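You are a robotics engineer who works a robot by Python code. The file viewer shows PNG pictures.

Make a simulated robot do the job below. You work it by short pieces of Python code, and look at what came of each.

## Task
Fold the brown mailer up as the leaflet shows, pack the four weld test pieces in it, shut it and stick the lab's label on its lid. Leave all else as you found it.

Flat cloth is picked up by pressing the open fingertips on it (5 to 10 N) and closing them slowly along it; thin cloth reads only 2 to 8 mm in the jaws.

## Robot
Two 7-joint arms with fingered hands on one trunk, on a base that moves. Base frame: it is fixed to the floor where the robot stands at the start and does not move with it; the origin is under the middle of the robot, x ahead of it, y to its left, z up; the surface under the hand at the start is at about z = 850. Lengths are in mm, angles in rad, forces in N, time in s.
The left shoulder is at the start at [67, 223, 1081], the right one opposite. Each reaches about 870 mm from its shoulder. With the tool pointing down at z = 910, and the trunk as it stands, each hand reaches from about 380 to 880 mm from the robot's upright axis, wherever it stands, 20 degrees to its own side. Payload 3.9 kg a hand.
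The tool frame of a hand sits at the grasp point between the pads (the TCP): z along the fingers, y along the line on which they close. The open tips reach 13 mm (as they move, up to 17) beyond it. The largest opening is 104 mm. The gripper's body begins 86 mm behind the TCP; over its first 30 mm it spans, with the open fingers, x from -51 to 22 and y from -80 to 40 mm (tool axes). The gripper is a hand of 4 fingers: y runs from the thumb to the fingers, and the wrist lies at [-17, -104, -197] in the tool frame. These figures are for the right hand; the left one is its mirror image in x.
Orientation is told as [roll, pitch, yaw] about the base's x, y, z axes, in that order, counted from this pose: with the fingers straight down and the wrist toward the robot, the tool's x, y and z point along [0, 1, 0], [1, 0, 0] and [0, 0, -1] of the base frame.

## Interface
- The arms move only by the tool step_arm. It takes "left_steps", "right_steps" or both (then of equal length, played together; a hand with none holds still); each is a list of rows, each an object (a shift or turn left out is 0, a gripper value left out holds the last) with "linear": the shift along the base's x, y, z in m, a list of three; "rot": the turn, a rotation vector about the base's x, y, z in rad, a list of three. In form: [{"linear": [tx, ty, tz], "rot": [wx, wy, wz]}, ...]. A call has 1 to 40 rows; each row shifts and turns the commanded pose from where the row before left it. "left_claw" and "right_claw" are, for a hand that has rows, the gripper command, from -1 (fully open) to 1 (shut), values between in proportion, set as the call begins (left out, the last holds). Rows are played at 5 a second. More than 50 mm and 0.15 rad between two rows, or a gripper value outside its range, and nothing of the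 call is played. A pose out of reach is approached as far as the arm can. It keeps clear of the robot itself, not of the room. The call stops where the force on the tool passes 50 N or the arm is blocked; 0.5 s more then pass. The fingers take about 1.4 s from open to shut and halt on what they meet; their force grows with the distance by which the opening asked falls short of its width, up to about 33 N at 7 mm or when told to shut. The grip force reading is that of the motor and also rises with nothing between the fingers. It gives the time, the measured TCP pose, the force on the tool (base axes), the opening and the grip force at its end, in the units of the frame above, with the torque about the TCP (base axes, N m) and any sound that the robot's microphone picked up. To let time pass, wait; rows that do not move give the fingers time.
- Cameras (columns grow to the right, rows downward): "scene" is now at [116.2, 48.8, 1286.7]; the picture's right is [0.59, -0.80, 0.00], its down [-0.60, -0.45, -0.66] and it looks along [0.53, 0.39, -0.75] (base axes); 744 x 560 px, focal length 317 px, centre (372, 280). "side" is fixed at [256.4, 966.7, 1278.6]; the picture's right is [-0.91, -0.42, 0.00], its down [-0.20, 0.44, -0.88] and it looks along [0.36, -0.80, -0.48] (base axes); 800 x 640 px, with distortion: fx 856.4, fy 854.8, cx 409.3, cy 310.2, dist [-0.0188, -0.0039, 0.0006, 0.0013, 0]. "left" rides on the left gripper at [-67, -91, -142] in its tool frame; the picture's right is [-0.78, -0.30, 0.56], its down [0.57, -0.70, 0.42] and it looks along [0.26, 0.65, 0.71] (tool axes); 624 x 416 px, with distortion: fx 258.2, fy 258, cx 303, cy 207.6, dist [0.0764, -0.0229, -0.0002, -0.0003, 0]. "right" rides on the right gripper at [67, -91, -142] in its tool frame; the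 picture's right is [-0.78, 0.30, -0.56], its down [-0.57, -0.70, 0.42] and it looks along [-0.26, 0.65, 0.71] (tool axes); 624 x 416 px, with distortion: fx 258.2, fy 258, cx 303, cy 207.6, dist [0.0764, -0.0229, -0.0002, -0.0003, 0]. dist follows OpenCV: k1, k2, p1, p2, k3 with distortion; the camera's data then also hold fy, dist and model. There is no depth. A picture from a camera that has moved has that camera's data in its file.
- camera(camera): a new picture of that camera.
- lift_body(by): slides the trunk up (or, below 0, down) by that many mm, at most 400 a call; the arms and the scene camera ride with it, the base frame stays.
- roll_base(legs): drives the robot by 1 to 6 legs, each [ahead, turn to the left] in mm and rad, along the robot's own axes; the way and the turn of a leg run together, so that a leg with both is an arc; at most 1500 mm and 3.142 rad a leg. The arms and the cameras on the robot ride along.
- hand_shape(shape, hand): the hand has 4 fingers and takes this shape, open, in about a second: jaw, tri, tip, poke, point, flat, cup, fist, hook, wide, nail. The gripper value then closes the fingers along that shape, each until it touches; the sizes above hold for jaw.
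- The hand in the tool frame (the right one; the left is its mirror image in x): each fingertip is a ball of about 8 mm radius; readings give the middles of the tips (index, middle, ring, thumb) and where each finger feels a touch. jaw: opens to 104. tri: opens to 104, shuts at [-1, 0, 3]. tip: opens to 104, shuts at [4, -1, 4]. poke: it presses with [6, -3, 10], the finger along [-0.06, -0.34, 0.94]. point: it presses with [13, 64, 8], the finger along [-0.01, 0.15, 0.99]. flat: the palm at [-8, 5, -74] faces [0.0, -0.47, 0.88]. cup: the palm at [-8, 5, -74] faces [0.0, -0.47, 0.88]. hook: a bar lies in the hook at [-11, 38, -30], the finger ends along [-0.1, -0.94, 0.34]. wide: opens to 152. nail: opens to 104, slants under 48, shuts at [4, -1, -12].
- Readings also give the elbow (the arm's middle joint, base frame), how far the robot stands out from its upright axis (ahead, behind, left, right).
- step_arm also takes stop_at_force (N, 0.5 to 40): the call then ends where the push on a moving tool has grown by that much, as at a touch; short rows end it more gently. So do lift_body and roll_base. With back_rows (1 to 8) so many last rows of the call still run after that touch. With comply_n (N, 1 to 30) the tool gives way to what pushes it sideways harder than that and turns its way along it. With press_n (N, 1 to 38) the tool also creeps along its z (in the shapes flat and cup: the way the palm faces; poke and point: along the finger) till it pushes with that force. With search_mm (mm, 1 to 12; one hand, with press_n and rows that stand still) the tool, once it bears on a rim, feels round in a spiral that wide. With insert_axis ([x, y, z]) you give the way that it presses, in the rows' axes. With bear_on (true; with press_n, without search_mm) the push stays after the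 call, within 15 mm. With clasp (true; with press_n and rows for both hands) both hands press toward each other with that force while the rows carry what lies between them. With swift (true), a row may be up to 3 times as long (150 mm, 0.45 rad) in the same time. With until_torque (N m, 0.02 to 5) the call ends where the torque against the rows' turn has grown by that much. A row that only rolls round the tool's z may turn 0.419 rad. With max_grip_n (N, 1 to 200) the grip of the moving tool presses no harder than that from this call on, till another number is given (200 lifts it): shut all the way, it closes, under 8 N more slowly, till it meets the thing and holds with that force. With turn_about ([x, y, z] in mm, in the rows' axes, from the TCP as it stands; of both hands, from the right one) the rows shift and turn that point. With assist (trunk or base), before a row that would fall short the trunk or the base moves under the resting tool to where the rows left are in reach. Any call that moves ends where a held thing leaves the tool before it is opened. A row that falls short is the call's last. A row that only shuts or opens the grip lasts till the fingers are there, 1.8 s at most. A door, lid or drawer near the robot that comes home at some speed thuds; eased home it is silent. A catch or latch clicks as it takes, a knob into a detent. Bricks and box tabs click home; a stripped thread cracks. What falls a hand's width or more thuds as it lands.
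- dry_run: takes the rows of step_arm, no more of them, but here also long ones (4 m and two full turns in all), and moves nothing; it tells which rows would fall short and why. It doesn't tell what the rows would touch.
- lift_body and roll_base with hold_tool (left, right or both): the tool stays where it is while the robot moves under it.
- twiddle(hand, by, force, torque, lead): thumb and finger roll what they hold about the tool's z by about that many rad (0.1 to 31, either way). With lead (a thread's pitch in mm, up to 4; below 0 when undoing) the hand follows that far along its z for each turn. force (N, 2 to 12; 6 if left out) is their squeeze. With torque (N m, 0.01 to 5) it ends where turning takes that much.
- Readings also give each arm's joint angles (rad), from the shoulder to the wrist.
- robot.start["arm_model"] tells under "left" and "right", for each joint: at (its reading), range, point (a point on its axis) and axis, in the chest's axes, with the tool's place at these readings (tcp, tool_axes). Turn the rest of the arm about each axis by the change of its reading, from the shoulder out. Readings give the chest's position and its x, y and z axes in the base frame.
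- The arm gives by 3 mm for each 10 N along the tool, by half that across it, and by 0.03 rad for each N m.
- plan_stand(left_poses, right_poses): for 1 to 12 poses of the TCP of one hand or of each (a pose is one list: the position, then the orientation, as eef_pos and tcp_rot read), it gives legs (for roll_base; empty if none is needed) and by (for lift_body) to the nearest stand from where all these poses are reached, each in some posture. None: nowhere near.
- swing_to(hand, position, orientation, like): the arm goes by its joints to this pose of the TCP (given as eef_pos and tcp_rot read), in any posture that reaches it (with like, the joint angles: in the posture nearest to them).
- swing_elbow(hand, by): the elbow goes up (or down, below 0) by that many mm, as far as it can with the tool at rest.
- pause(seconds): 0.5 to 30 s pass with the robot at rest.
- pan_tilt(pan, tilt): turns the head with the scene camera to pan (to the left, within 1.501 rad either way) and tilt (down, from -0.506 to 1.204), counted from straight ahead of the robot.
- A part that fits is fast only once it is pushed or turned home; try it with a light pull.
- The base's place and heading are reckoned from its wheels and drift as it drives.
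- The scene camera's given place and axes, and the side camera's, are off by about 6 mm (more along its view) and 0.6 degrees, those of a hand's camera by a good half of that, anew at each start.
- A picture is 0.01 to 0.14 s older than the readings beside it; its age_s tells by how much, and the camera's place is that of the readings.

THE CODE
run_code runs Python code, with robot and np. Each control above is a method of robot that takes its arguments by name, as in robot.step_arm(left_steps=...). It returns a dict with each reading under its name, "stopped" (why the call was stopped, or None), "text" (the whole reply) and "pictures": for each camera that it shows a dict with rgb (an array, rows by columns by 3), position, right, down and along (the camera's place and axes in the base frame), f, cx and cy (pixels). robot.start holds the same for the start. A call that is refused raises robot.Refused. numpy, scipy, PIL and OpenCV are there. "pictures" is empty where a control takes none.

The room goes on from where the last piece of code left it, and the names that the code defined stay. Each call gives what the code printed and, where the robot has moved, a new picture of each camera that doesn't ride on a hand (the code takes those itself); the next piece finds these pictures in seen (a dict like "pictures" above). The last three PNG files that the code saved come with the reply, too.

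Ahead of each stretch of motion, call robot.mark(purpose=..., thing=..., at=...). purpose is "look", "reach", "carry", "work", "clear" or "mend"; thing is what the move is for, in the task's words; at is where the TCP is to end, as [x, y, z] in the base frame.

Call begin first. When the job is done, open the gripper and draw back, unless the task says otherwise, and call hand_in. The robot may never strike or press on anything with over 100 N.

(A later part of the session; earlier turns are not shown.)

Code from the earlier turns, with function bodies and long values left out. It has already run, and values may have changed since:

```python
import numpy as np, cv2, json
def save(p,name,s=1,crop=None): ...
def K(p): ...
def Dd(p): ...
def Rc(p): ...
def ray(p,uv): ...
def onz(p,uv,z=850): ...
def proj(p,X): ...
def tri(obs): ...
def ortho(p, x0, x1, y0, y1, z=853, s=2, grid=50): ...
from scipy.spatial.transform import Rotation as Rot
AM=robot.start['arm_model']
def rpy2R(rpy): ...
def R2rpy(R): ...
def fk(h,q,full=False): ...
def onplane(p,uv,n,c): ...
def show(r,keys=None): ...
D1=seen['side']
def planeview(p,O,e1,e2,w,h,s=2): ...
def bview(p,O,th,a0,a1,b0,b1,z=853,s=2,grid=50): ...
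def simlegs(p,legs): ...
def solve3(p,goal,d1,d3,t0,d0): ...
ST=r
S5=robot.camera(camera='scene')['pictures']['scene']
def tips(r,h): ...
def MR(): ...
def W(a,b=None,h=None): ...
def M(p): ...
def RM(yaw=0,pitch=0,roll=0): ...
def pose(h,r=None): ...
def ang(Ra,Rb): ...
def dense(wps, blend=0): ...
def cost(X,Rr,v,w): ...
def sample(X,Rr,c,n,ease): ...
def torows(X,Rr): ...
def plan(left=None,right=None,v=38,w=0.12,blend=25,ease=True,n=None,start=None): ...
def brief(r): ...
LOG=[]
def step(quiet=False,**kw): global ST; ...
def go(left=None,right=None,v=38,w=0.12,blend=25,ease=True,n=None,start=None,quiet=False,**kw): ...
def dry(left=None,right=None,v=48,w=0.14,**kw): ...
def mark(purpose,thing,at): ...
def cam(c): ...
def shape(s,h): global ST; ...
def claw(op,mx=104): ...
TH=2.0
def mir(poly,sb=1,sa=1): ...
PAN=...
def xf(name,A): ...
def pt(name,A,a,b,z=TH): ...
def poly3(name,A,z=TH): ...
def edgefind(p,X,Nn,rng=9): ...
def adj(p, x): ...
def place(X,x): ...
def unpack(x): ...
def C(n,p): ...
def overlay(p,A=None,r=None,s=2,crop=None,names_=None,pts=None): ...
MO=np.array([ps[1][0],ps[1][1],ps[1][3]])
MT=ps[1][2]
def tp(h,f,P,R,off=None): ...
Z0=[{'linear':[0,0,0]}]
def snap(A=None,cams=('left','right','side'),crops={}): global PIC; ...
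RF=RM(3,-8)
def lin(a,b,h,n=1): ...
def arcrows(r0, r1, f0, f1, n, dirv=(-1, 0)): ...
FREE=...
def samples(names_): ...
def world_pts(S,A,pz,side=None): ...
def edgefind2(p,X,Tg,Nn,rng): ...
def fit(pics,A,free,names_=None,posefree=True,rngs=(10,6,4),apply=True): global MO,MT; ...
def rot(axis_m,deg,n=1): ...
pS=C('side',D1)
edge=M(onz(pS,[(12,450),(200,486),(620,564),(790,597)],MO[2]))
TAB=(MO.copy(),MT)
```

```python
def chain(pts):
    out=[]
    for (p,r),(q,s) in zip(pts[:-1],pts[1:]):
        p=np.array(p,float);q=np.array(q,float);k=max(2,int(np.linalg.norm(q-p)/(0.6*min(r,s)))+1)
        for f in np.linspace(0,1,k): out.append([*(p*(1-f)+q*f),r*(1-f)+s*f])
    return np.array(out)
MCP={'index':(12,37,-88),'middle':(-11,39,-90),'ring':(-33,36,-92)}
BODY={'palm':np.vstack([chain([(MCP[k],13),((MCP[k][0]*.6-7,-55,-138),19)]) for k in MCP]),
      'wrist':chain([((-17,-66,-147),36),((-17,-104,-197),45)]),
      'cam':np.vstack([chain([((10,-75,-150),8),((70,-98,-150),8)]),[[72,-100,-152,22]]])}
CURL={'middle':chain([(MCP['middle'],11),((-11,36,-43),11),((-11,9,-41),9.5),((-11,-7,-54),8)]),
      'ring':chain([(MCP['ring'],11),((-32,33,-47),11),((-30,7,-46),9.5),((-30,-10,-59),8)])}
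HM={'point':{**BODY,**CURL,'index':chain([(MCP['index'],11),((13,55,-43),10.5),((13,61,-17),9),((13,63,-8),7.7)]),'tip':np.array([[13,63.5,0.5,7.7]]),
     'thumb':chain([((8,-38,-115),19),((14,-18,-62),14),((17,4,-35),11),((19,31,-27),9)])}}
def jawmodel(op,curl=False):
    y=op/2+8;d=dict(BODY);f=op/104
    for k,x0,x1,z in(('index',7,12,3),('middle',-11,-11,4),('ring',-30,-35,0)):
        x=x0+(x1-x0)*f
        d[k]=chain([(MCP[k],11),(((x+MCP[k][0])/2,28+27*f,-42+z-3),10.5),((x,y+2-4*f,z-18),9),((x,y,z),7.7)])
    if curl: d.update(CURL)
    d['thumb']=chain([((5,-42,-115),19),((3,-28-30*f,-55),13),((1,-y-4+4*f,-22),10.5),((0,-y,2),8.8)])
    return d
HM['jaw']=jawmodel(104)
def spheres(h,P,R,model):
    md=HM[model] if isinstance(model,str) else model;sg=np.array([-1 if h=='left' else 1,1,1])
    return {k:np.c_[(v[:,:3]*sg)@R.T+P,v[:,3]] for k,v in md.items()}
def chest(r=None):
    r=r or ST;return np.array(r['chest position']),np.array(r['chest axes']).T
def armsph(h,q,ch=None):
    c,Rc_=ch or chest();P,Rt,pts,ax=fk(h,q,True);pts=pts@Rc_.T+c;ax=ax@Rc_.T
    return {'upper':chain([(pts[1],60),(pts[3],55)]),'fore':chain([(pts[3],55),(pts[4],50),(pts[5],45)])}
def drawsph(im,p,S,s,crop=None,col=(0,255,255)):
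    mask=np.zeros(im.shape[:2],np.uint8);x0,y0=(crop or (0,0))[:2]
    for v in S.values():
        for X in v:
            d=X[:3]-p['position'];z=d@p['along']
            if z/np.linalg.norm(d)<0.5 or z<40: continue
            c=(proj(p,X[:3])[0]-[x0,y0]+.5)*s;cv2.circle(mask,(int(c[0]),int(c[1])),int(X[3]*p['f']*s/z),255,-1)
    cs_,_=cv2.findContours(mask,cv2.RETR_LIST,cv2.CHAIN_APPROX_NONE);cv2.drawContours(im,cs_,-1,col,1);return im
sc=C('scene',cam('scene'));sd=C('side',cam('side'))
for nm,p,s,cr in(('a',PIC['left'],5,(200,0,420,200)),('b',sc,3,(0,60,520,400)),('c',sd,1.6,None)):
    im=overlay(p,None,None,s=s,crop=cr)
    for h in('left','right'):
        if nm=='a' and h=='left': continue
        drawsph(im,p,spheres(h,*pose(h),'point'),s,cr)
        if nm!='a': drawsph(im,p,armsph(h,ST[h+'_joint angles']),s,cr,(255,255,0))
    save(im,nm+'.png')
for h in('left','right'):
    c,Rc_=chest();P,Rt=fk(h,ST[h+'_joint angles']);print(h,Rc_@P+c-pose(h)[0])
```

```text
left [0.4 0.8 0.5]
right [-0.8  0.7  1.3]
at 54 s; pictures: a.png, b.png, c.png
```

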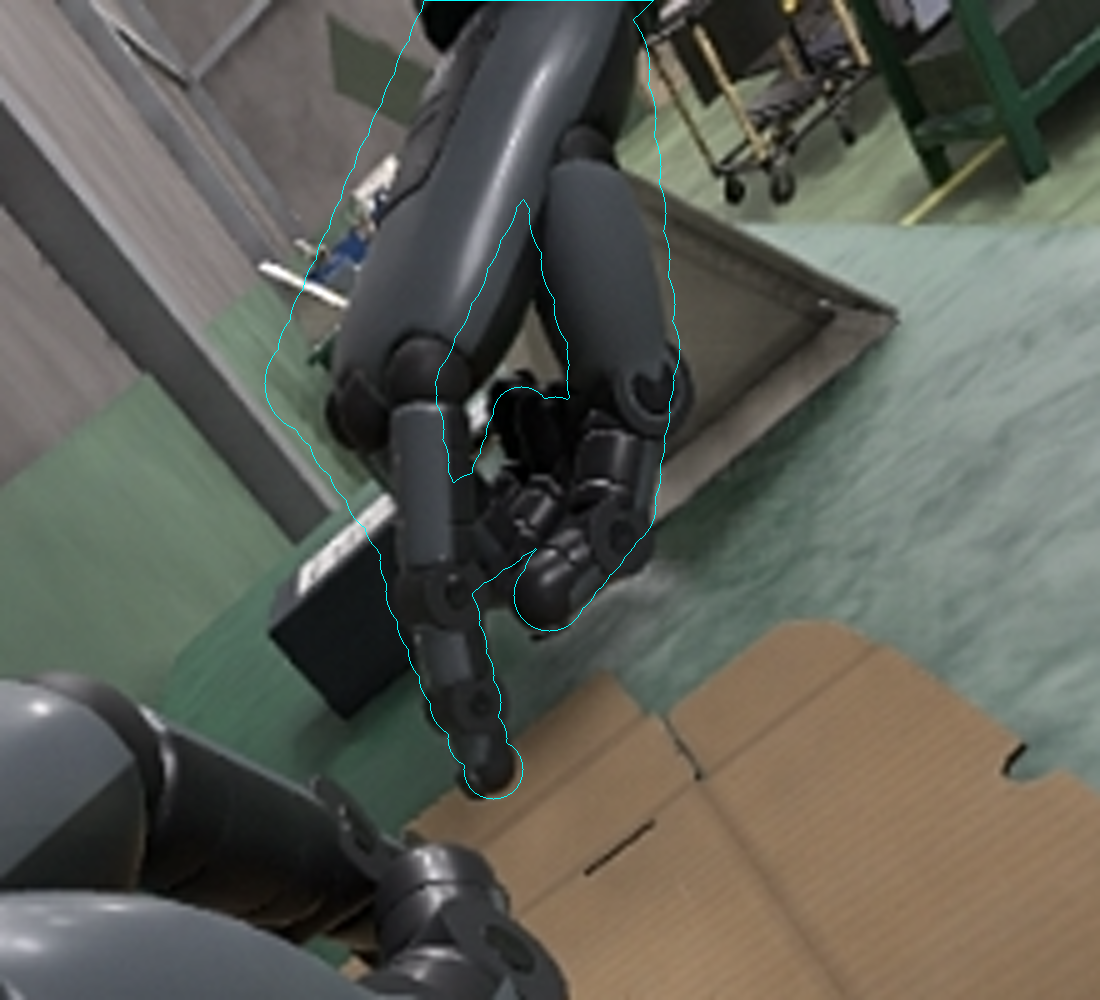

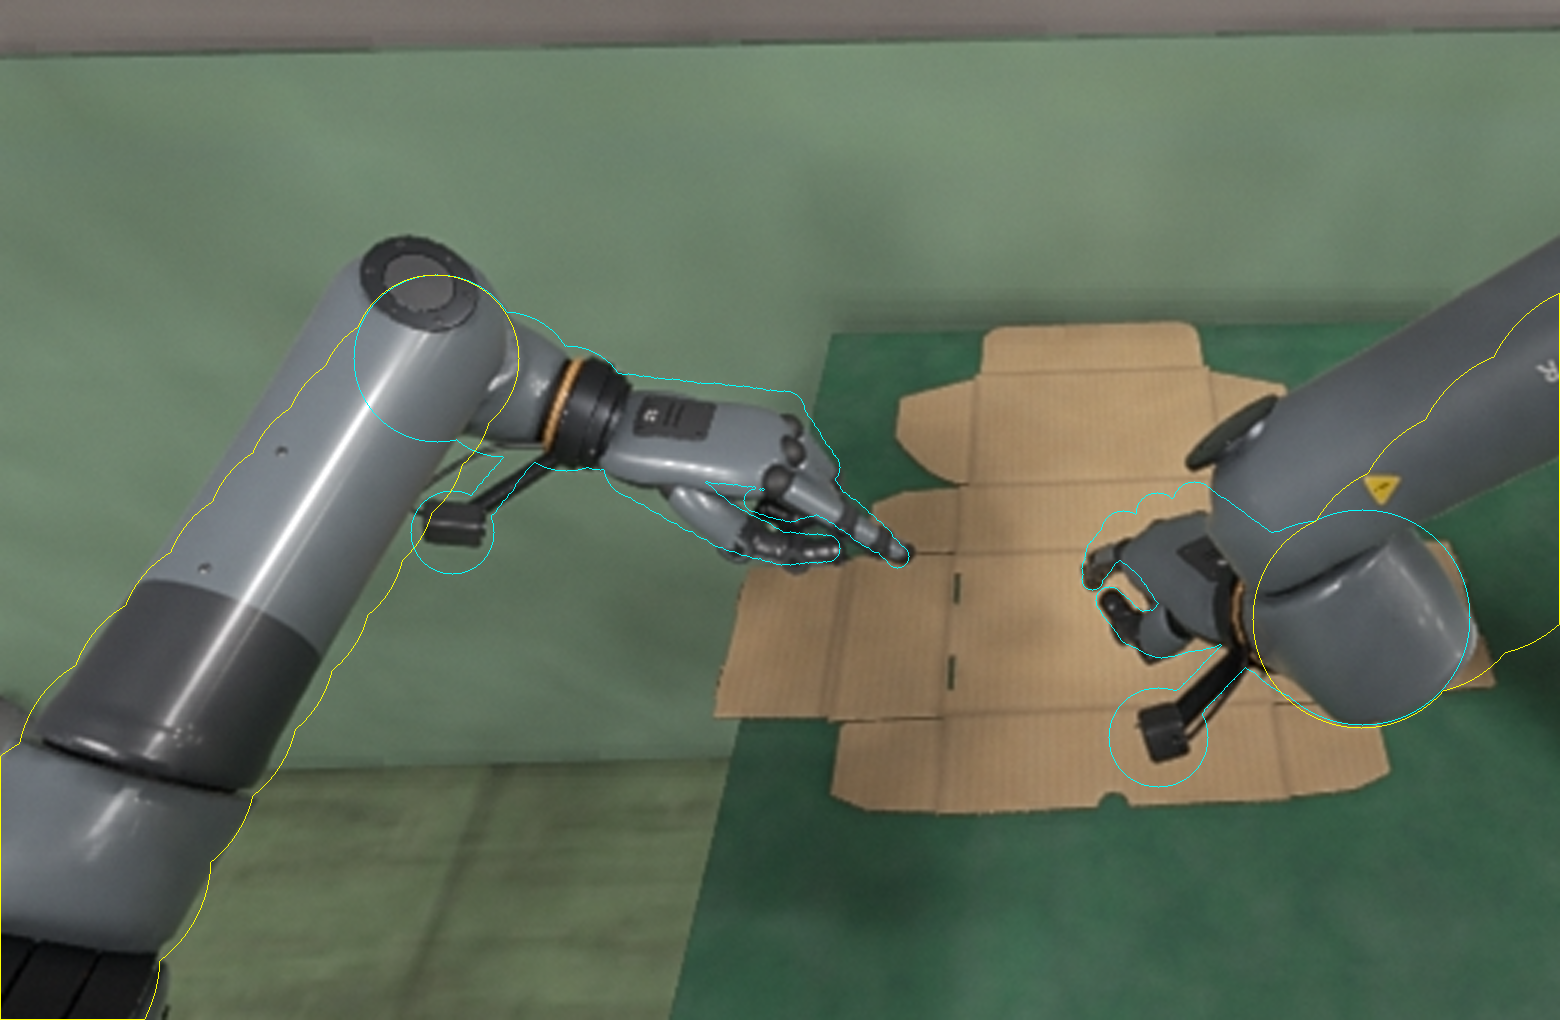

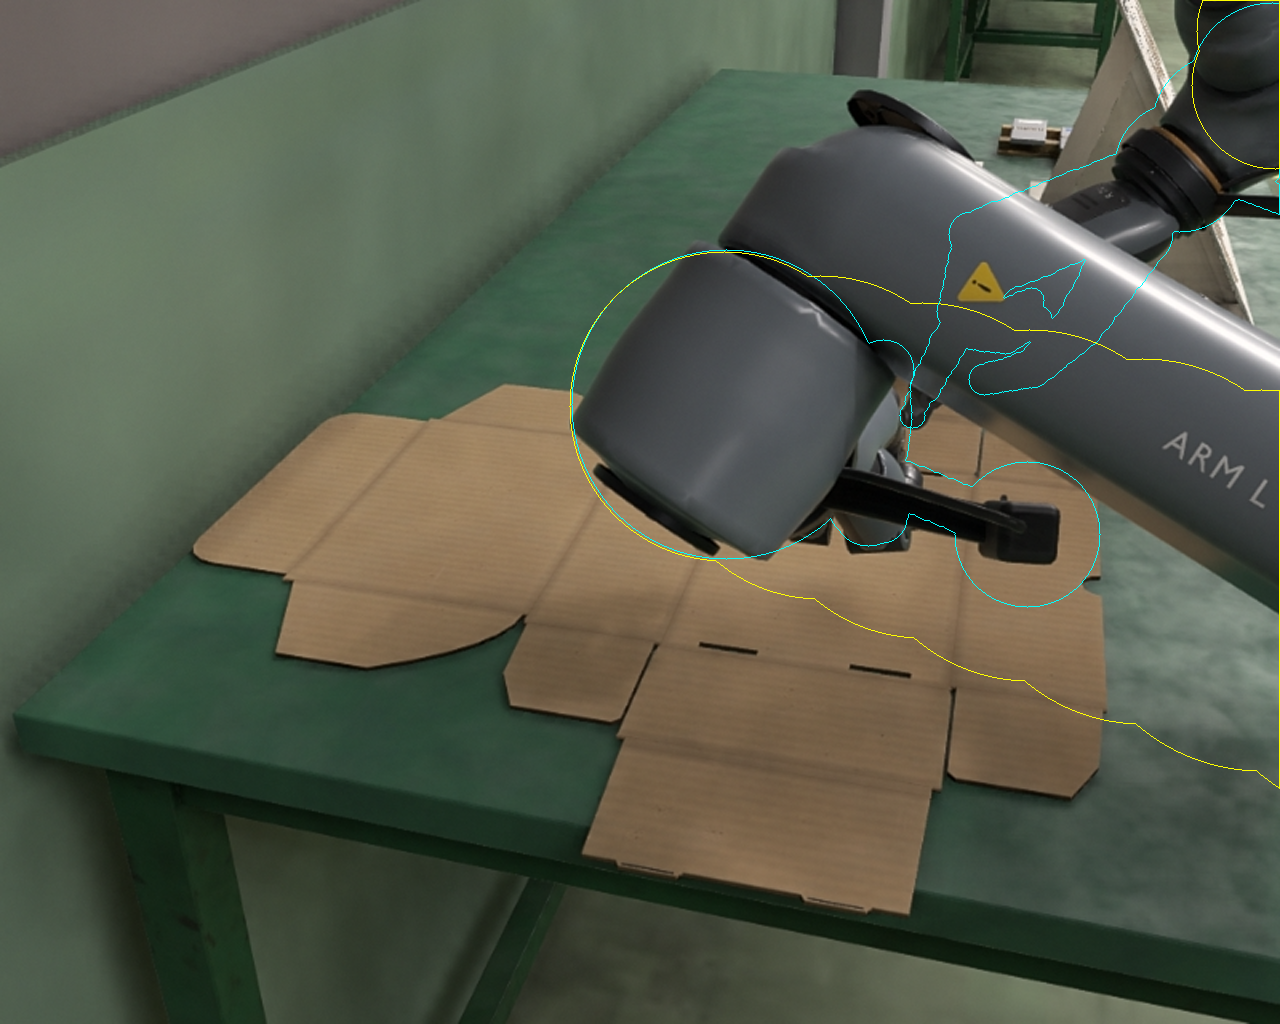

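```python
Pr,Rr_=pose('right')
for nm,uv,x_ in(('MCP',(428,372),12),('PIP',(447,590),17),('DIP',(478,703),17),('tMCP',(652,388),20),('tIP',(622,535),24)):
    X=onplane(PIC['left'],[(200+uv[0]/5-.4,uv[1]/5-.4)],Rr_[:,0],Pr@Rr_[:,0]+x_)[0];print(nm,Rr_.T@(X-Pr))
SG6={}
for h in('left','right'):
    c,Rc_=chest();_,_,pts,ax=fk(h,ST[h+'_joint angles'],True);print(h,'axis6',(Rc_@ax[5])@MR(),'elbow',M(Rc_@pts[3]+c),'wrist',M(Rc_@pts[5]+c))
```

```text
MCP [ 12.   28.8 -81.1]
PIP [ 17.   52.5 -41.4]
DIP [ 17.   59.8 -15.9]
tMCP [ 20.  -17.1 -51.7]
tIP [ 24.    9.1 -29.2]
left axis6 [-0.5 -0.5  0.7] elbow [-344.4  425.6  215.3] wrist [ -1.6 355.  258.5]
right axis6 [-0.4 -0.6 -0.7] elbow [-250.5 -308.8  538.9] wrist [-207.2 -101.3  266.9]
at 54 s; pictures: none, as the robot has not moved
```

```python
from matplotlib.path import Path as MPath
```

```text
Traceback (most recent call last):
  File "code28", line 2, in <module>
    from matplotlib.path import Path as MPath
ModuleNotFoundError: No module named 'matplotlib'
at 54 s; pictures: none, as the robot has not moved
```

```python
MCP={'index':(12,28,-81),'middle':(-11,31,-82),'ring':(-31,27,-86)}
BODY={'palm':np.vstack([chain([(MCP[k],12),((MCP[k][0]*.6-7,-55,-135),17)]) for k in MCP]),
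      'wrist':chain([((-17,-66,-147),34),((-17,-104,-197),45)]),
      'cam':np.vstack([chain([((10,-75,-150),8),((70,-98,-150),8)]),[[71,-98,-150,18]]])}
CURL={'middle':chain([(MCP['middle'],11),((-11,34,-37),11),((-11,8,-39),9.5),((-11,-7,-54),8)]),
      'ring':chain([(MCP['ring'],11),((-31,31,-42),11),((-30,6,-44),9.5),((-30,-10,-59),8)])}
HM={'point':{**BODY,**CURL,'index':chain([(MCP['index'],11),((13,52,-41),10.5),((13,60,-16),9),((13,62,-8),7.7)]),'tip':np.array([[13,63,0.5,7.7]]),
     'thumb':chain([((8,-38,-110),19),((14,-17,-54),14),((18,8,-30),11),((19,31,-27),9.5)])}}
HM['jaw']=jawmodel(104)
SG6={'left':1,'right':-1}
def armsph(h,q,ch=None):
    c,Rc_=ch or chest();P,Rt,pts,ax=fk(h,q,True);pts=pts@Rc_.T+c;ax=ax@Rc_.T
    return {'upper':chain([(pts[1],60),(pts[3],55)]),'fore':chain([(pts[3],55),(pts[4],48),(pts[4]*.6+pts[5]*.4+SG6[h]*ax[5]*22,45),(pts[5]+SG6[h]*ax[5]*52,40)])}
def polydist(X,P):
    # X (n,2) to polygon P: 0 inside
    a=P;b=np.roll(P,-1,0);d=b-a;t=np.clip(((X[:,None]-a)*d).sum(2)/(d*d).sum(1),0,1)
    dist=np.linalg.norm(X[:,None]-(a+t[...,None]*d),axis=2).min(1)
    cr=((a[:,1]>X[:,None,1])!=(b[:,1]>X[:,None,1]))&(X[:,None,0]<d[:,0]*(X[:,None,1]-a[:,1])/(d[:,1]+1e-12)+a[:,0])
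    dist[cr.sum(1)%2==1]=0;return dist
def TM(p): return (np.array(p,float)-TAB[0])@Rot.from_euler('z',TAB[1]).as_matrix()
def TW(a,b,h): return TAB[0]+Rot.from_euler('z',TAB[1]).as_matrix()@np.array([a,b,h],float)
def boxd(X,lo,hi): 
    d=np.maximum(np.array(lo)-X,X-np.array(hi));return np.linalg.norm(np.maximum(d,0),axis=1)+np.minimum(d.max(1),0)
pS5=C('scene',S5)
lf=TM(onz(pS5,[(606,385),(565,296)],850));lt=TM(onplane(pS5,[(666,219)],Rot.from_euler('z',TAB[1]).as_matrix()[:,1],TW(0,lf[:,1].mean(),0)@Rot.from_euler('z',TAB[1]).as_matrix()[:,1]))
fe=TM(onz(pS5,[(217,435),(700,422)],850));print('leaflet',lf,lt,'front edge',fe)
LEAF=np.array([lf[0,[0,2]],lf[1,[0,2]],lt[0,[0,2]]]);LEAFB=lf[:,1].max()
def envd(Xw):
    X=TM(Xw);o={'table':boxd(X,(fe[:,0].mean(),-1350,-28),(375,265,0)),'wall':385-X[:,0]}
    d1=polydist(X[:,[0,2]],LEAF);d2=np.maximum(0,np.maximum(X[:,1]-LEAFB,LEAFB-430-X[:,1]));o['leaflet']=np.hypot(d1,d2)
    o['disp']=boxd(X,(-10,-620,0),(125,-490,72));return o
def clear(S,A,lim=12,skip=(),env=True):
    out=[];Xs=np.vstack(list(S.values()));lab=np.concatenate([[k]*len(v) for k,v in S.items()]);D={}
    if A is not None:
        Xm=M(Xs[:,:3])
        for n in PAN:
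            R_,t_=xf(n,A);L_=(Xm-t_)@R_
            D[n]=np.hypot(polydist(L_[:,:2],PAN[n][3]),L_[:,2]-TH/2)-TH/2
    if env: D.update(envd(Xs[:,:3]))
    for n,d in D.items():
        d=d-Xs[:,3]
        for k in S:
            m=d[lab==k].min()
            if m<lim and (k,n) not in skip and k not in skip: out.append((k,n,int(round(m))))
    return sorted(out,key=lambda x:x[2])
def between(Sa,Sb):
    best=(1e9,)
    for k,a in Sa.items():
        for l,b in Sb.items():
            d=(np.linalg.norm(a[:,None,:3]-b[None,:,:3],axis=2)-a[:,None,3]-b[None,:,3]).min()
            if d<best[0]: best=(int(d),k,l)
    return best
def ik(h,P,R,q,ch=None,iters=60,pull=0.0):
    c,Rc_=ch or chest();Pt=Rc_.T@(P-c);Rt=Rc_.T@R;q=np.array(q,float);rg=np.array(AM[h]['range'])
    for i in range(iters):
        p,Rm,pts,ax=fk(h,q,True);e=np.r_[(Pt-p)/300,Rot.from_matrix(Rt@Rm.T).as_rotvec()]
        if np.linalg.norm(e)<2e-3: break
        J=np.vstack([np.cross(ax,p-pts).T/300,ax.T]);w=np.ones(7)
        e=e*min(1,0.25/np.linalg.norm(e))
        for _ in range(3):
            Jw=J*w;dq=w*(Jw.T@np.linalg.solve(Jw@Jw.T+1e-3*np.eye(6),e))
            bad=((q+dq<rg[:,0]+.02)&(dq<0))|((q+dq>rg[:,1]-.02)&(dq>0))
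            if not bad.any(): break
            w[bad]=0
        q=np.clip(q+dq,rg[:,0],rg[:,1])
    p,Rm=fk(h,q);return q,float(np.linalg.norm(Pt-p)+300*ang(Rm,Rt))
def RZ(z,y):
    # tool orientation from its z direction and an approximate y direction, in mailer axes
    z=np.array(z,float);z/=np.linalg.norm(z);y=np.array(y,float);y-=z*(y@z);y/=np.linalg.norm(y)
    return MR()@np.c_[np.cross(y,z),y,z]
TIP={'left':np.array([-12.3,62.6,1.3]),'right':np.array([13.5,63.2,0.])}
def ft(h,P,R): return (W(P)-R@TIP[h],R)
def check(h,wps,As=None,model='point',q=None,lim=12,skip=(),other=None):
    q=np.array(q if q is not None else ST[h+'_joint angles'])
    for i,(P,R) in enumerate(wps):
        q,e=ik(h,P,R,q);S={**spheres(h,P,R,model),**armsph(h,q)}
        A=As[i] if isinstance(As,list) else As
        print(i,'ikerr %.0f'%e,np.round(q,2).tolist(),clear(S,A,lim,skip),between(S,other) if other else '')
    return q
# try the planned state after the drag
MO_=MO.copy();MO=W(-70,165,0)
RH=RM(35,-14)
Ph=ft('right',(-15,20,9.7),RH)
qh=check('right',[Ph,Ph,Ph],[{},{'B':115,'lid':10},{'B':125,'lid':12}],lim=20)
SR={**spheres('right',*Ph,'point'),**armsph('right',qh)}
def arcB(f,r,b,off=9):
    f=np.radians(f);return (76.5+r*np.cos(f)+off*np.sin(f),b,1+r*np.sin(f)-off*np.cos(f))
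fs=[0,20,45,70,95,120,130]
RL=[RZ((0.2,-1,0.1),(np.cos(np.radians(y)),0,-np.sin(np.radians(y)))) for y in(50,45,35,25,15,5,0)]
wl=[ft('left',arcB(f,172,158),R) for f,R in zip(fs,RL)]
check('left',wl,[{'B':f} for f in fs],other=SR)
MO=MO_
```

```text
leaflet [[-285.3 -418.8    0.3]
 [ -94.7 -420.6    0.3]] [[-133.  -419.7  261.9]] front edge [[-336.7  264.4    0.3]
 [-353.5 -547.7    0.3]]
0 ikerr 0 [1.71, 0.29, -1.94, 1.81, -2.78, 0.88, -1.17] [('tip', 'base', -1), ('tip', 'table', 1), ('index', 'base', 7), ('index', 'table', 9), ('thumb', 'base', 12), ('thumb', 'F', 14), ('thumb', 'table', 14)] 
1 ikerr 0 [1.71, 0.29, -1.94, 1.81, -2.78, 0.88, -1.17] [('tip', 'base', -1), ('tip', 'table', 1), ('index', 'base', 7), ('index', 'table', 9), ('thumb', 'base', 12), ('thumb', 'F', 14), ('thumb', 'table', 14)] 
2 ikerr 0 [1.71, 0.29, -1.94, 1.81, -2.78, 0.88, -1.17] [('fore', 'tuck', -14), ('tip', 'base', -1), ('tip', 'table', 1), ('index', 'base', 7), ('index', 'table', 9), ('thumb', 'base', 12), ('thumb', 'F', 14), ('thumb', 'table', 14), ('palm', 'lid', 19), ('ring', 'lid', 20)] 
0 ikerr 0 [0.64, 0.74, -0.28, 0.65, 2.07, -1.13, 0.76] [('index', 'dL', -3), ('tip', 'dL', 0), ('middle', 'dL', 4), ('thumb', 'dL', 7)] (204, 'upper', 'fore')
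1 ikerr 0 [0.46, 0.89, -0.27, 1.07, 2.13, -0.98, 0.9] [('index', 'dL', -5), ('tip', 'dL', 0), ('middle', 'dL', 3), ('ring', 'dL', 12), ('thumb', 'dL', 12)] (232, 'upper', 'fore')
2 ikerr 0 [0.2, 1.03, -0.14, 1.45, 2.21, -0.81, 0.88] [('index', 'dL', -8), ('tip', 'dL', 1), ('middle', 'dL', 8)] (224, 'ring', 'index')
3 ikerr 0 [-0.12, 1.08, 0.08, 1.75, 2.3, -0.7, 0.73] [('index', 'dL', -9), ('tip', 'dL', 1)] (206, 'ring', 'index')
4 ikerr 0 [-0.42, 0.95, 0.3, 1.95, 2.37, -0.7, 0.49] [('index', 'dL', -10), ('tip', 'dL', 1)] (185, 'ring', 'index')
5 ikerr 0 [-0.59, 0.69, 0.4, 2.02, 2.4, -0.85, 0.17] [('index', 'dL', -10), ('tip', 'dL', 1), ('thumb', 'dL', 8)] (170, 'tip', 'index')
6 ikerr 0 [-0.62, 0.58, 0.41, 1.98, 2.41, -0.94, 0.01] [('index', 'dL', -9), ('tip', 'dL', 1), ('thumb', 'dL', 6)] (159, 'tip', 'index')
at 54 s; pictures: none, as the robot has not moved
```

```python
MO=W(-45,165,0)
RH=RM(20,-18)
Ph=ft('right',(-35,20,9.7),RH)
qh=check('right',[Ph,Ph,Ph],[{},{'B':125,'lid':12},{'B':135,'lid':12}],lim=20,skip=('tip','index'))
SR={**spheres('right',*Ph,'point'),**armsph('right',qh)}
def nB(f): f=np.radians(f);return np.array([-np.sin(f),0,np.cos(f)])
def RB(f):
    y=np.interp(f,[0,130],[45,-5]);return RZ(np.array([0.12,-1,0])+0.36*nB(f),(np.cos(np.radians(y)),0,-np.sin(np.radians(y))))
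fs=[0,20,45,70,95,120,135]
wl=[ft('left',arcB(f,170,162),RB(f)) for f in fs]
check('left',wl,[{'B':f} for f in fs],other=SR)
w0=ft('left',(246,205,-14),RB(0));check('left',[w0],{})
MO=MO_
```

```text
0 ikerr 0 [1.63, 0.15, -1.89, 1.74, -2.74, 1.2, -1.07] [('thumb', 'F', 8), ('thumb', 'table', 10), ('thumb', 'base', 12), ('middle', 'F', 18), ('middle', 'base', 20)] 
1 ikerr 0 [1.63, 0.15, -1.89, 1.74, -2.74, 1.2, -1.07] [('thumb', 'F', 8), ('thumb', 'table', 10), ('thumb', 'base', 12), ('middle', 'F', 18), ('middle', 'base', 20)] 
2 ikerr 0 [1.63, 0.15, -1.89, 1.74, -2.74, 1.2, -1.07] [('fore', 'tuck', 5), ('thumb', 'F', 8), ('thumb', 'table', 10), ('thumb', 'base', 12), ('middle', 'F', 18), ('middle', 'base', 20)] 
0 ikerr 61 [0.73, 0.54, 0.48, 0.38, 1.55, -1.38, 0.57] [('tip', 'dL', 0), ('index', 'dL', 3), ('thumb', 'dL', 5)] (134, 'upper', 'fore')
1 ikerr 48 [0.78, 0.58, 0.52, 0.38, 1.55, -1.5, 0.47] [('tip', 'dL', 0), ('index', 'dL', 2), ('thumb', 'dL', 9), ('middle', 'dL', 12)] (142, 'upper', 'fore')
2 ikerr 15 [0.71, 0.57, 0.57, 0.6, 1.57, -1.67, 0.43] [('index', 'dL', 1), ('tip', 'dL', 1), ('middle', 'dL', 11), ('thumb', 'dL', 11)] (144, 'upper', 'fore')
3 ikerr 0 [0.49, 0.5, 0.62, 1.07, 1.63, -1.75, 0.49] [('index', 'dL', 1), ('tip', 'dL', 1), ('thumb', 'dL', 12)] (135, 'upper', 'cam')
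4 ikerr 0 [0.26, 0.42, 0.69, 1.46, 1.69, -1.79, 0.45] [('index', 'dL', 1), ('tip', 'dL', 1), ('thumb', 'dL', 9)] (136, 'upper', 'cam')
5 ikerr 1 [0.05, 0.31, 0.76, 1.72, 1.71, -1.79, 0.28] [('index', 'dL', 1), ('tip', 'dL', 1), ('thumb', 'dL', 5)] (153, 'upper', 'cam')
6 ikerr 0 [-0.07, 0.23, 0.79, 1.82, 1.69, -1.78, 0.15] [('tip', 'dL', 1), ('thumb', 'dL', 1), ('index', 'dL', 2)] (155, 'tip', 'index')
0 ikerr 89 [0.65, 0.66, 0.09, 0.45, 1.97, -1.3, 0.59] []
at 54 s; pictures: none, as the robot has not moved
```

```python
MO=W(-65,165,0)
RH=RM(20,-17)
Ph=ft('right',(-30,20,9.7),RH)
qh=check('right',[Ph,Ph],[{'B':125,'lid':12},{'B':135,'lid':12}],lim=20,skip=('tip','index','thumb'))
SR={**spheres('right',*Ph,'point'),**armsph('right',qh)}
def RB(f):
    y=np.interp(f,[0,130],[50,5]);return RZ(np.array([np.interp(f,[0,90],[0.3,0.1]),-1,0])+np.interp(f,[0,70,130],[0.2,0.42,0.42])*nB(f),(np.cos(np.radians(y)),0,-np.sin(np.radians(y))))
w0=ft('left',(246,205,-14),RB(0))
wl=[ft('left',arcB(f,170,163),RB(f)) for f in fs]
check('left',[w0]+wl,[{}]+[{'B':f} for f in fs],other=SR)
r=dry(left=[ft('left',(200,230,70),RB(0)),w0]+wl,blend=0)
MO=MO_
```

```text
0 ikerr 0 [1.64, 0.15, -1.88, 1.77, -2.72, 1.23, -1.06] [('fore', 'tuck', 17), ('middle', 'F', 19), ('middle', 'base', 20)] 
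1 ikerr 0 [1.64, 0.15, -1.88, 1.77, -2.72, 1.23, -1.06] [('fore', 'tuck', -1), ('palm', 'lid', 16), ('wrist', 'tuck', 16), ('ring', 'lid', 17), ('middle', 'F', 19), ('middle', 'base', 20)] 
0 ikerr 12 [0.71, 0.6, 0.36, 0.42, 1.56, -1.31, 0.7] [] (139, 'upper', 'fore')
1 ikerr 0 [0.56, 0.5, 0.34, 0.75, 1.53, -1.25, 0.87] [('index', 'dL', 0), ('tip', 'dL', 0), ('thumb', 'dL', 7), ('middle', 'dL', 8)] (123, 'upper', 'cam')
2 ikerr 0 [0.55, 0.53, 0.38, 0.82, 1.61, -1.36, 0.79] [('index', 'dL', -1), ('tip', 'dL', 0), ('middle', 'dL', 8), ('thumb', 'dL', 11)] (132, 'upper', 'cam')
3 ikerr 1 [0.51, 0.57, 0.44, 0.95, 1.7, -1.55, 0.71] [('index', 'dL', 0), ('tip', 'dL', 1), ('middle', 'dL', 11)] (143, 'upper', 'cam')
4 ikerr 1 [0.41, 0.61, 0.48, 1.14, 1.79, -1.73, 0.64] [('index', 'dL', 1), ('tip', 'dL', 1), ('thumb', 'dL', 12)] (157, 'upper', 'cam')
5 ikerr 0 [0.18, 0.6, 0.55, 1.49, 1.83, -1.76, 0.59] [('tip', 'dL', 1), ('index', 'dL', 2), ('thumb', 'dL', 8)] (172, 'upper', 'cam')
6 ikerr 0 [-0.08, 0.5, 0.64, 1.8, 1.82, -1.72, 0.44] [('tip', 'dL', 1), ('index', 'dL', 3), ('thumb', 'dL', 3)] (174, 'tip', 'index')
7 ikerr 0 [-0.22, 0.41, 0.68, 1.92, 1.78, -1.68, 0.32] [('tip', 'dL', 1), ('thumb', 'dL', 2), ('index', 'dL', 4)] (155, 'tip', 'index')
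34 rows: left hand would fall short: row 23 (row 23: the arm is stretched; short by 7.0 mm and 0.0 rad; another posture of the arm reaches the last pose; with assist the robot looks for a place from which the rows are in reach)
left fingertips at the last pose, as now bent (base frame): [[289.0, 590.0, 978.0], [216.0, 643.0, 979.0], [212.0, 656.0, 963.0], [261.0, 614.0, 997.0]]
at 54 s; pictures: scene, side
```

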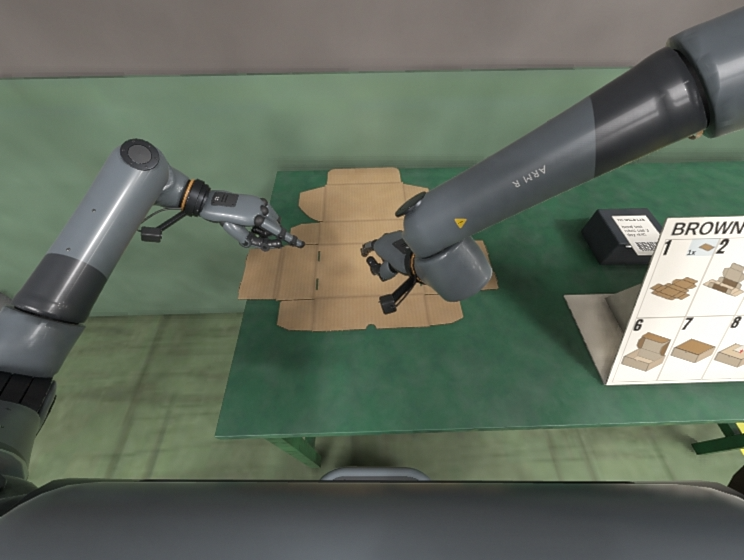

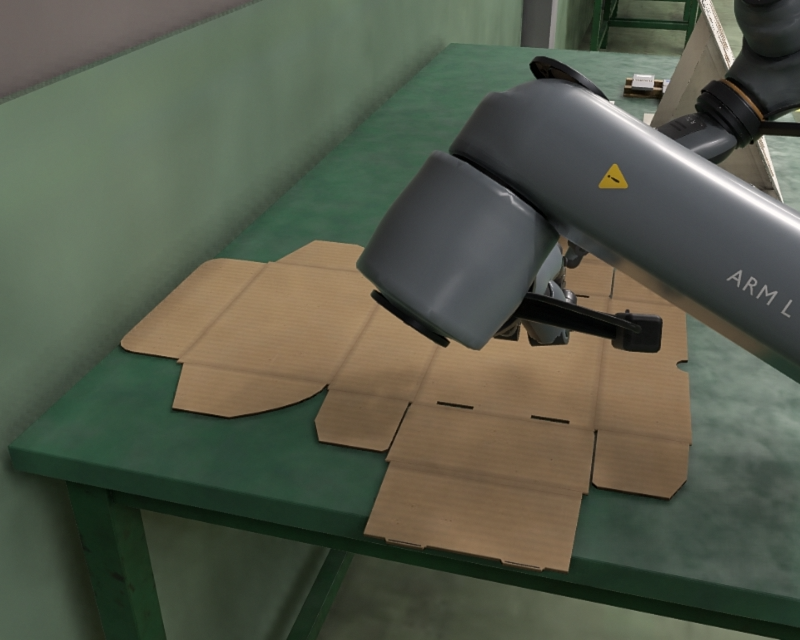

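```python
MO=W(-65,165,0); Lpre=ft('left',(190,225,75),RB(0)); MO=MO_
mark('reach','brown mailer',ft('right',(-30,20,10),RH)[0])
go(left=[Lpre],right=[ft('right',(-30,20,15),RH)],quiet=True)
mark('work','brown mailer',ft('right',(-95,185,10),RH)[0])
step(right_steps=Z0*4+lin(-2.5,6.3,0,1)+lin(-5,12.7,0,12)+lin(-2.5,6.3,0,1)+Z0,press_n=8,bear_on=True,insert_axis=[0,0,-1])
snap(cams=('left','right'))
```

```text
stopped: None | t 59.6 | chest z 1233.1
left M [ 54.9 342.3 112.4] ypr [ -6.4  22.4 -91.8] F [0.5 0.3 0.9] T [-0.01, -0.01, -0.02] op 0.0 g 0.0 point
    tips [[114.0, 334.0, 100.4], [49.8, 399.0, 103.3], [40.9, 404.0, 86.6], [91.5, 365.0, 116.8]] q [0.41, 0.88, -0.07, 0.98, 2.23, -1.3, 0.34]
right M [-83.1 -17.7  14.6] ypr [ 21.5 -14.    0.1] F [-0.8  0.  -0.5] T [0.01, 0.02, 0.0] op 0.0 g 0.1 point
    tips [[-31.2, 17.6, 30.7], [-97.9, -35.3, 67.3], [-95.2, -54.2, 71.1], [-68.2, 6.9, 47.5]] q [1.05, 0.92, -1.41, 2.06, -2.86, 0.95, -1.77]
  * right_still pressing with 8
  * right hand out of reach, approached as far as the arm can row 3 (row 3: joint 5 at its end (1 is at the shoulder); short by 0.0 mm and 0.0 rad)
  * right joints allow a turn about the tool's z of [0.0, -2.443]
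at 60 s; pictures: scene, side, left.png, right.png
```

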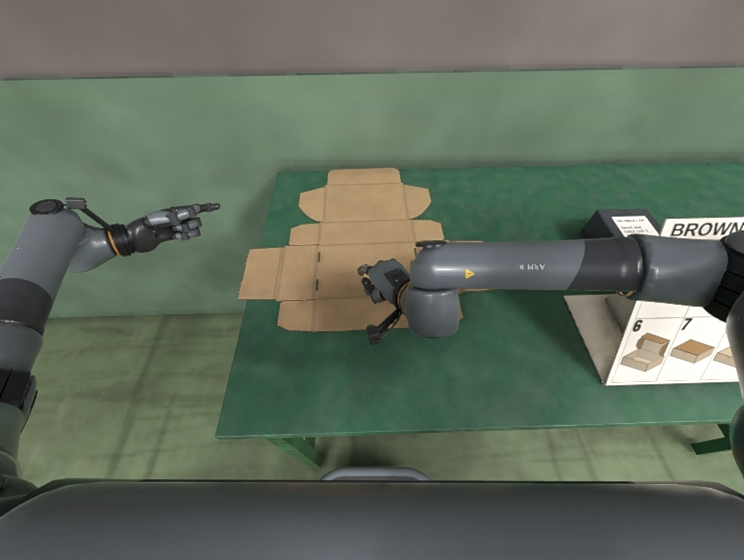

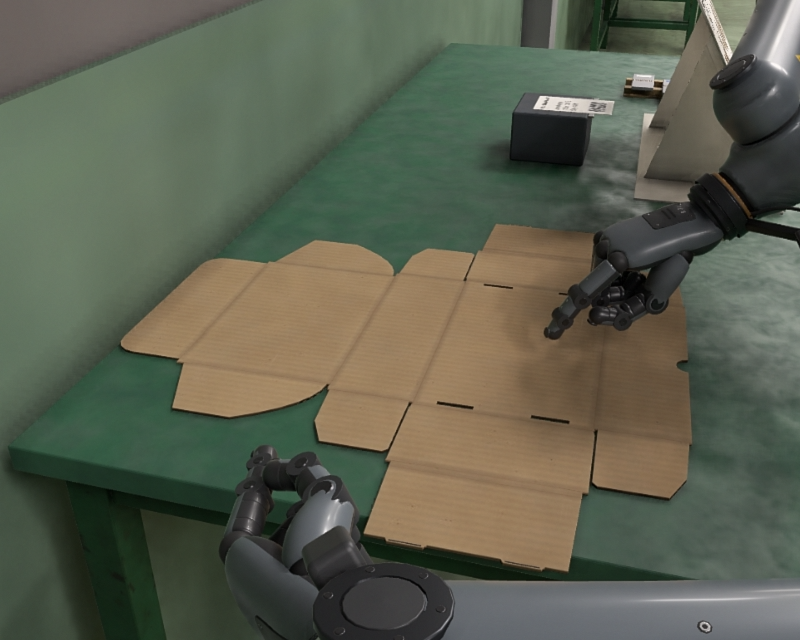

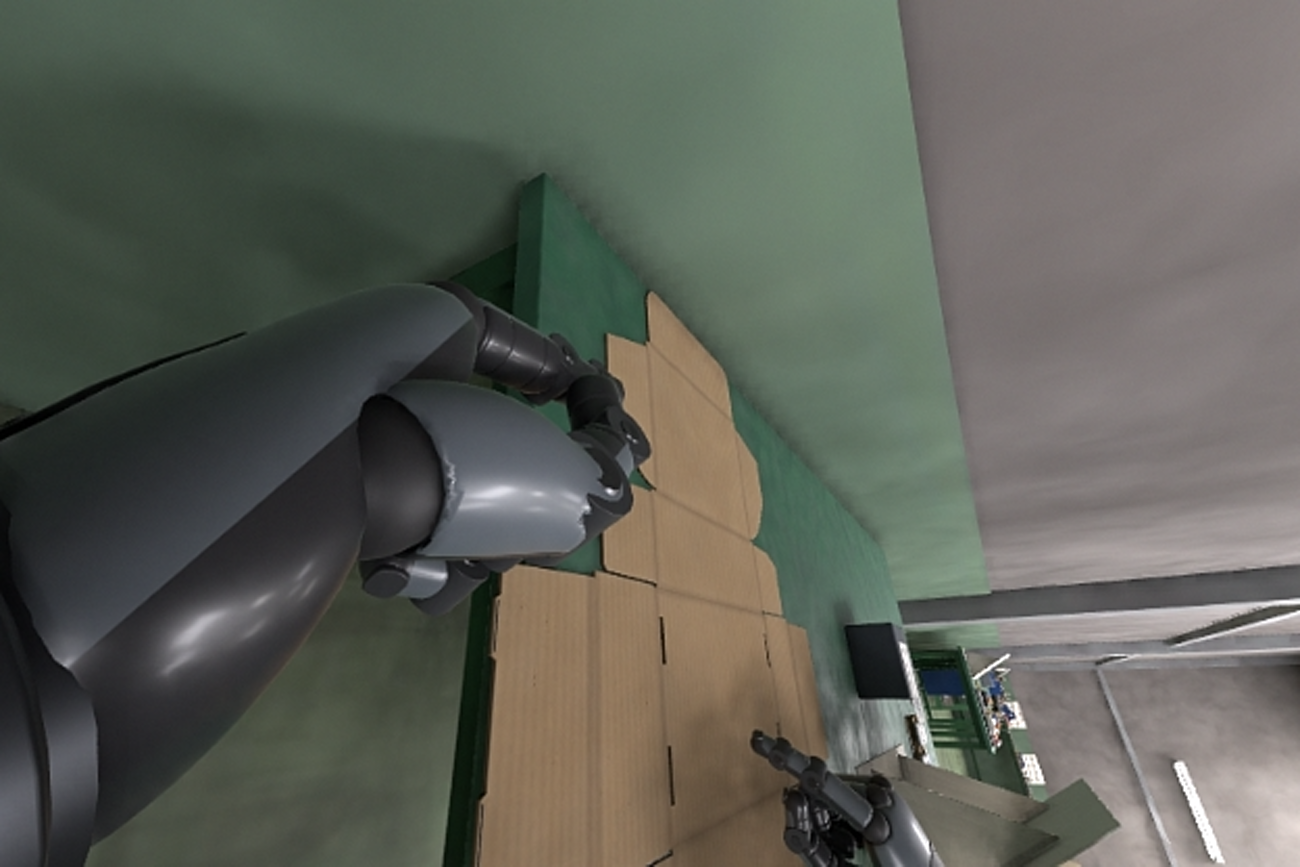

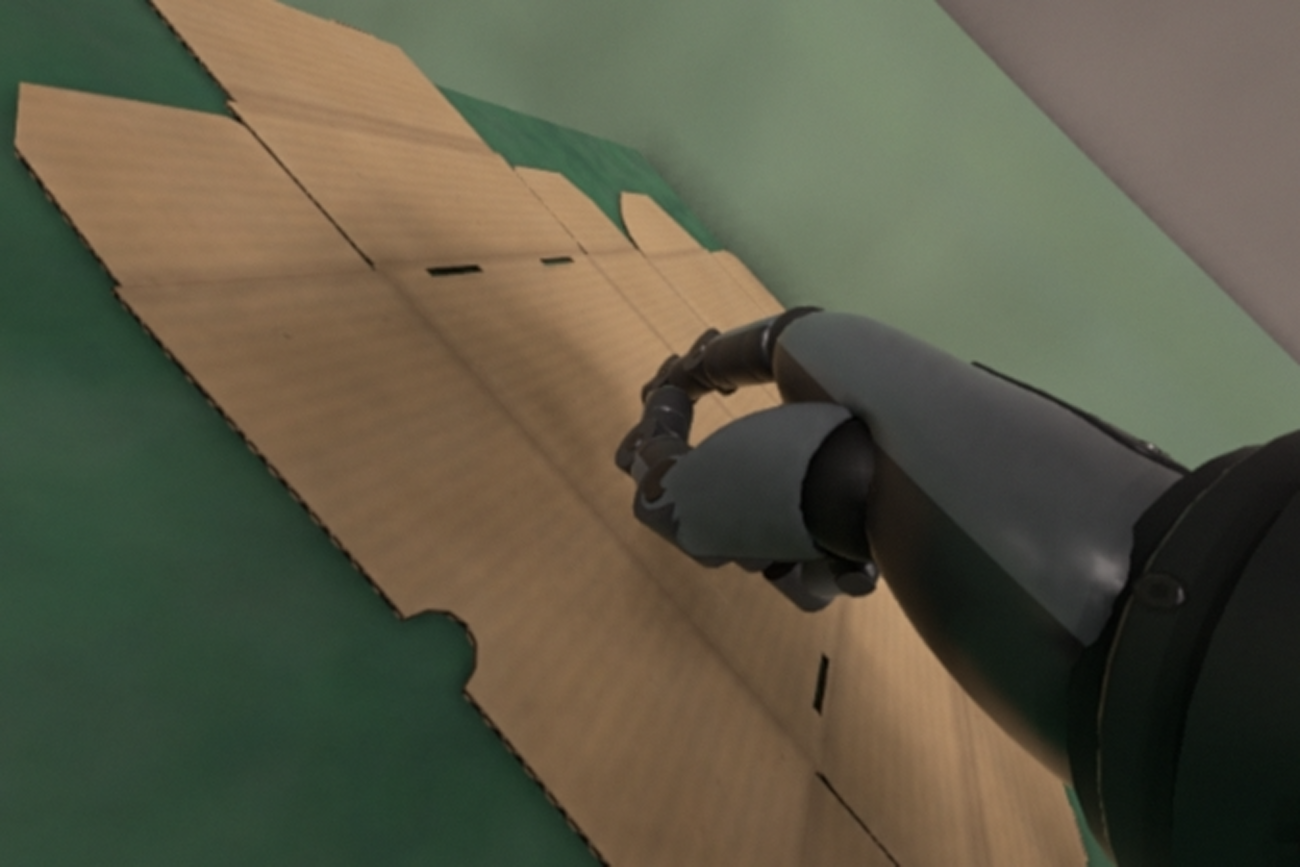

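```python
print(LOG[-2]['text'][-900:])
print(M(ST['right_elbow']),clear(armsph('right',ST['right_joint angles']),None,200))
def elbow(h,q): c,Rc_=chest();return TM(Rc_@fk(h,q,True)[2][3]+c)
P0=ft('right',(-30,20,100),RH)
for seed in([0.7,0.5,-0.6,1.7,0.5,-1.3,0.5],[1.0,0.9,-1.2,2.0,0.3,-1.0,1.3],[0.4,0.4,-0.6,1.9,1.2,-1.5,0.3]):
    q=seed
    for nm,(P,R) in(('above',P0),('hold',ft('right',(-30,20,10),RH)),('dragged',ft('right',(-95,185,10),RH)),('yaw90',ft('right',(-95,185,10),RM(90,-15))),('side',ft('right',(-65,-100,10),RM(90,-30)))):
        q,e=ik('right',P,R,q,iters=150);print(nm,round(e),np.round(q,2).tolist(),elbow('right',q),clear(armsph('right',q),None,70))
    print()
```

```text
ft_force: [0.4, 0.2, 0.4]
right_torque: [0.0, 0.03, 0.02]
right_opening: 0.0
right_grip_force: 0.0
right_shape: point
right_fingertips: [[13.9, 63.3, -0.7], [-10.9, -6.8, -56.0], [-29.5, -10.1, -60.8], [17.5, 30.2, -26.3]]
right_joint angles: [1.056, 0.934, -1.407, 2.079, -2.859, 0.963, -1.773]
right_elbow: [247.1, -159.5, 1169.2]
right hand out of reach, approached as far as the arm can: row 19 (row 19: joint 5 at its end (1 is at the shoulder); short by 4.0 mm and 0.017 rad)
left joints allow a turn about the tool's z of: [0.698, -1.222]
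right joints allow a turn about the tool's z of: [6.109, -2.443]
trunk travel left (down, up): [-682.0, 258.0]
robot x, y, heading: [-112.3, 188.1, 0.13]
stands out: [678.0, 244.0, 618.0, 464.0]
chest position: [-112.7, 191.2, 1233.1]
chest axes: [[0.9908, 0.135, -0.0001], [-0.135, 0.9908, -0.0003], [0.0001, 0.0004, 1.0]]
head pan, tilt: [0.002, 0.948]
[-278.2 -398.9  316.2] [('fore', 'leaflet', 90), ('upper', 'leaflet', 101), ('fore', 'table', 181)]
above 0 [0.2, 0.5, -0.89, 2.19, -0.14, -1.16, 0.77] [-433.9 -336.5  128.6] []
hold 0 [0.11, 0.49, -0.93, 1.97, -0.28, -0.9, 0.85] [-463.1 -331.8  120.2] [('fore', 'table', 58)]
dragged 0 [0.13, 0.08, -1.19, 1.72, -0.61, -1.09, 0.99] [-459.4 -213.    96.8] [('fore', 'table', 54)]
yaw90 0 [1.19, 0.56, -1.53, 1.61, 1.85, -0.41, -0.71] [-226.5 -301.8  308.5] []
side 0 [0.68, 0.93, -0.93, 1.32, 2.43, -1.1, -1.69] [-335.9 -421.8  259.1] [('fore', 'leaflet', -11)]

above 0 [0.76, 0.92, -1.37, 2.23, -0.05, -1.1, 1.41] [-326.1 -414.3  259.5] []
hold 1 [0.64, 0.83, -1.44, 2.0, -0.26, -0.95, 1.5] [-343.8 -399.9  221.6] [('fore', 'table', 67)]
dragged 0 [0.67, 0.3, -1.55, 1.79, -0.3, -1.28, 1.5] [-317.8 -262.5  162.7] [('fore', 'table', 67)]
yaw90 0 [1.44, 0.51, -2.05, 1.49, 0.4, 0.28, 0.94] [-206.1 -272.3  362.7] []
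side 0 [1.17, 0.96, -2.08, 1.26, 0.34, 1.03, 0.66] [-278.9 -406.   338.5] [('fore', 'leaflet', -21), ('fore', 'table', 27)]

above 0 [0.17, 0.46, -0.86, 2.19, -0.15, -1.16, 0.71] [-442.8 -325.3  121.4] []
hold 0 [0.07, 0.45, -0.9, 1.97, -0.29, -0.9, 0.79] [-472.2 -322.1  114.9] [('fore', 'table', 57)]
dragged 0 [0.09, 0.05, -1.16, 1.71, -0.63, -1.06, 0.95] [-471.  -205.6   95.3] [('fore', 'table', 55)]
yaw90 0 [1.1, 0.56, -1.44, 1.62, 1.73, -0.48, -0.67] [-236.2 -307.1  287.5] []
side 0 [0.65, 0.92, -0.88, 1.33, 2.39, -1.11, -1.67] [-339.6 -420.8  253. ] [('fore', 'leaflet', -10)]
at 60 s; pictures: none, as the robot has not moved
```

```python
def okrows(r): return not any('out of reach' in k or 'fall short' in k for k in r) and not r['stopped']
mark('mend','brown mailer',P0[0])
up=ft('right',(-25,10,140),RM(30,-8))
r=go(right=[up])
if okrows(r):
    P0=ft('right',(-30,20,120),RH)
    ST=robot.swing_to(hand='right',position=[float(x) for x in P0[0]],orientation=[float(x) for x in R2rpy(P0[1])],like=[0.5,0.65,-1.15,2.2,-0.1,-1.15,1.1]);brief(ST)
    print(TM(ST['right_elbow']))
```

```text
stopped: None | t 61.5 | chest z 1233.1
left M [ 54.9 342.4 112.3] ypr [ -6.4  22.4 -91.8] F [ 0.2  0.1 -0.1] T [0.0, 0.0, 0.02] op 0.0 g 0.1 point
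    tips [[114.1, 334.1, 100.3], [49.8, 399.1, 103.2], [41.0, 404.1, 86.5], [91.6, 365.1, 116.7]] q [0.41, 0.88, -0.07, 0.98, 2.23, -1.3, 0.34]
right M [-70.5 -33.6 130.1] ypr [29.9 -8.6 -0.2] F [0.6 0.2 0.1] T [0.01, 0.03, 0.02] op 0.0 g 0.0 point
    tips [[-23.3, 9.7, 140.2], [-78.2, -50.4, 184.5], [-72.4, -68.5, 188.8], [-56.8, -5.4, 160.6]] q [1.34, 1.14, -1.39, 2.08, -2.24, 0.8, -2.17]
  * right joints allow a turn about the tool's z of [5.76, -0.349]
stopped: None | t 65.5 | chest z 1233.1
left M [ 54.9 342.5 112.3] ypr [ -6.4  22.4 -91.8] F [ 0.7  0.8 -0.6] T [-0.01, 0.01, 0.03] op 0.0 g 0.1 point
    tips [[114.1, 334.2, 100.3], [49.8, 399.2, 103.2], [41.0, 404.2, 86.5], [91.6, 365.2, 116.7]] q [0.41, 0.88, -0.08, 0.98, 2.23, -1.3, 0.34]
right M [-83.5 -14.2 100.3] ypr [ 20.  -17.    0.2] F [ 1.  -1.6  0.2] T [-0.02, 0.0, 0.0] op 0.0 g 0.1 point
    tips [[-31.6, 19.5, 119.5], [-101.2, -32.4, 151.9], [-99.1, -51.4, 155.5], [-69.6, 9.5, 134.4]] q [0.46, 0.74, -1.06, 2.26, -0.04, -1.18, 1.06]
[-374.1 -389.8  187.9]
at 65 s; pictures: scene, side
```

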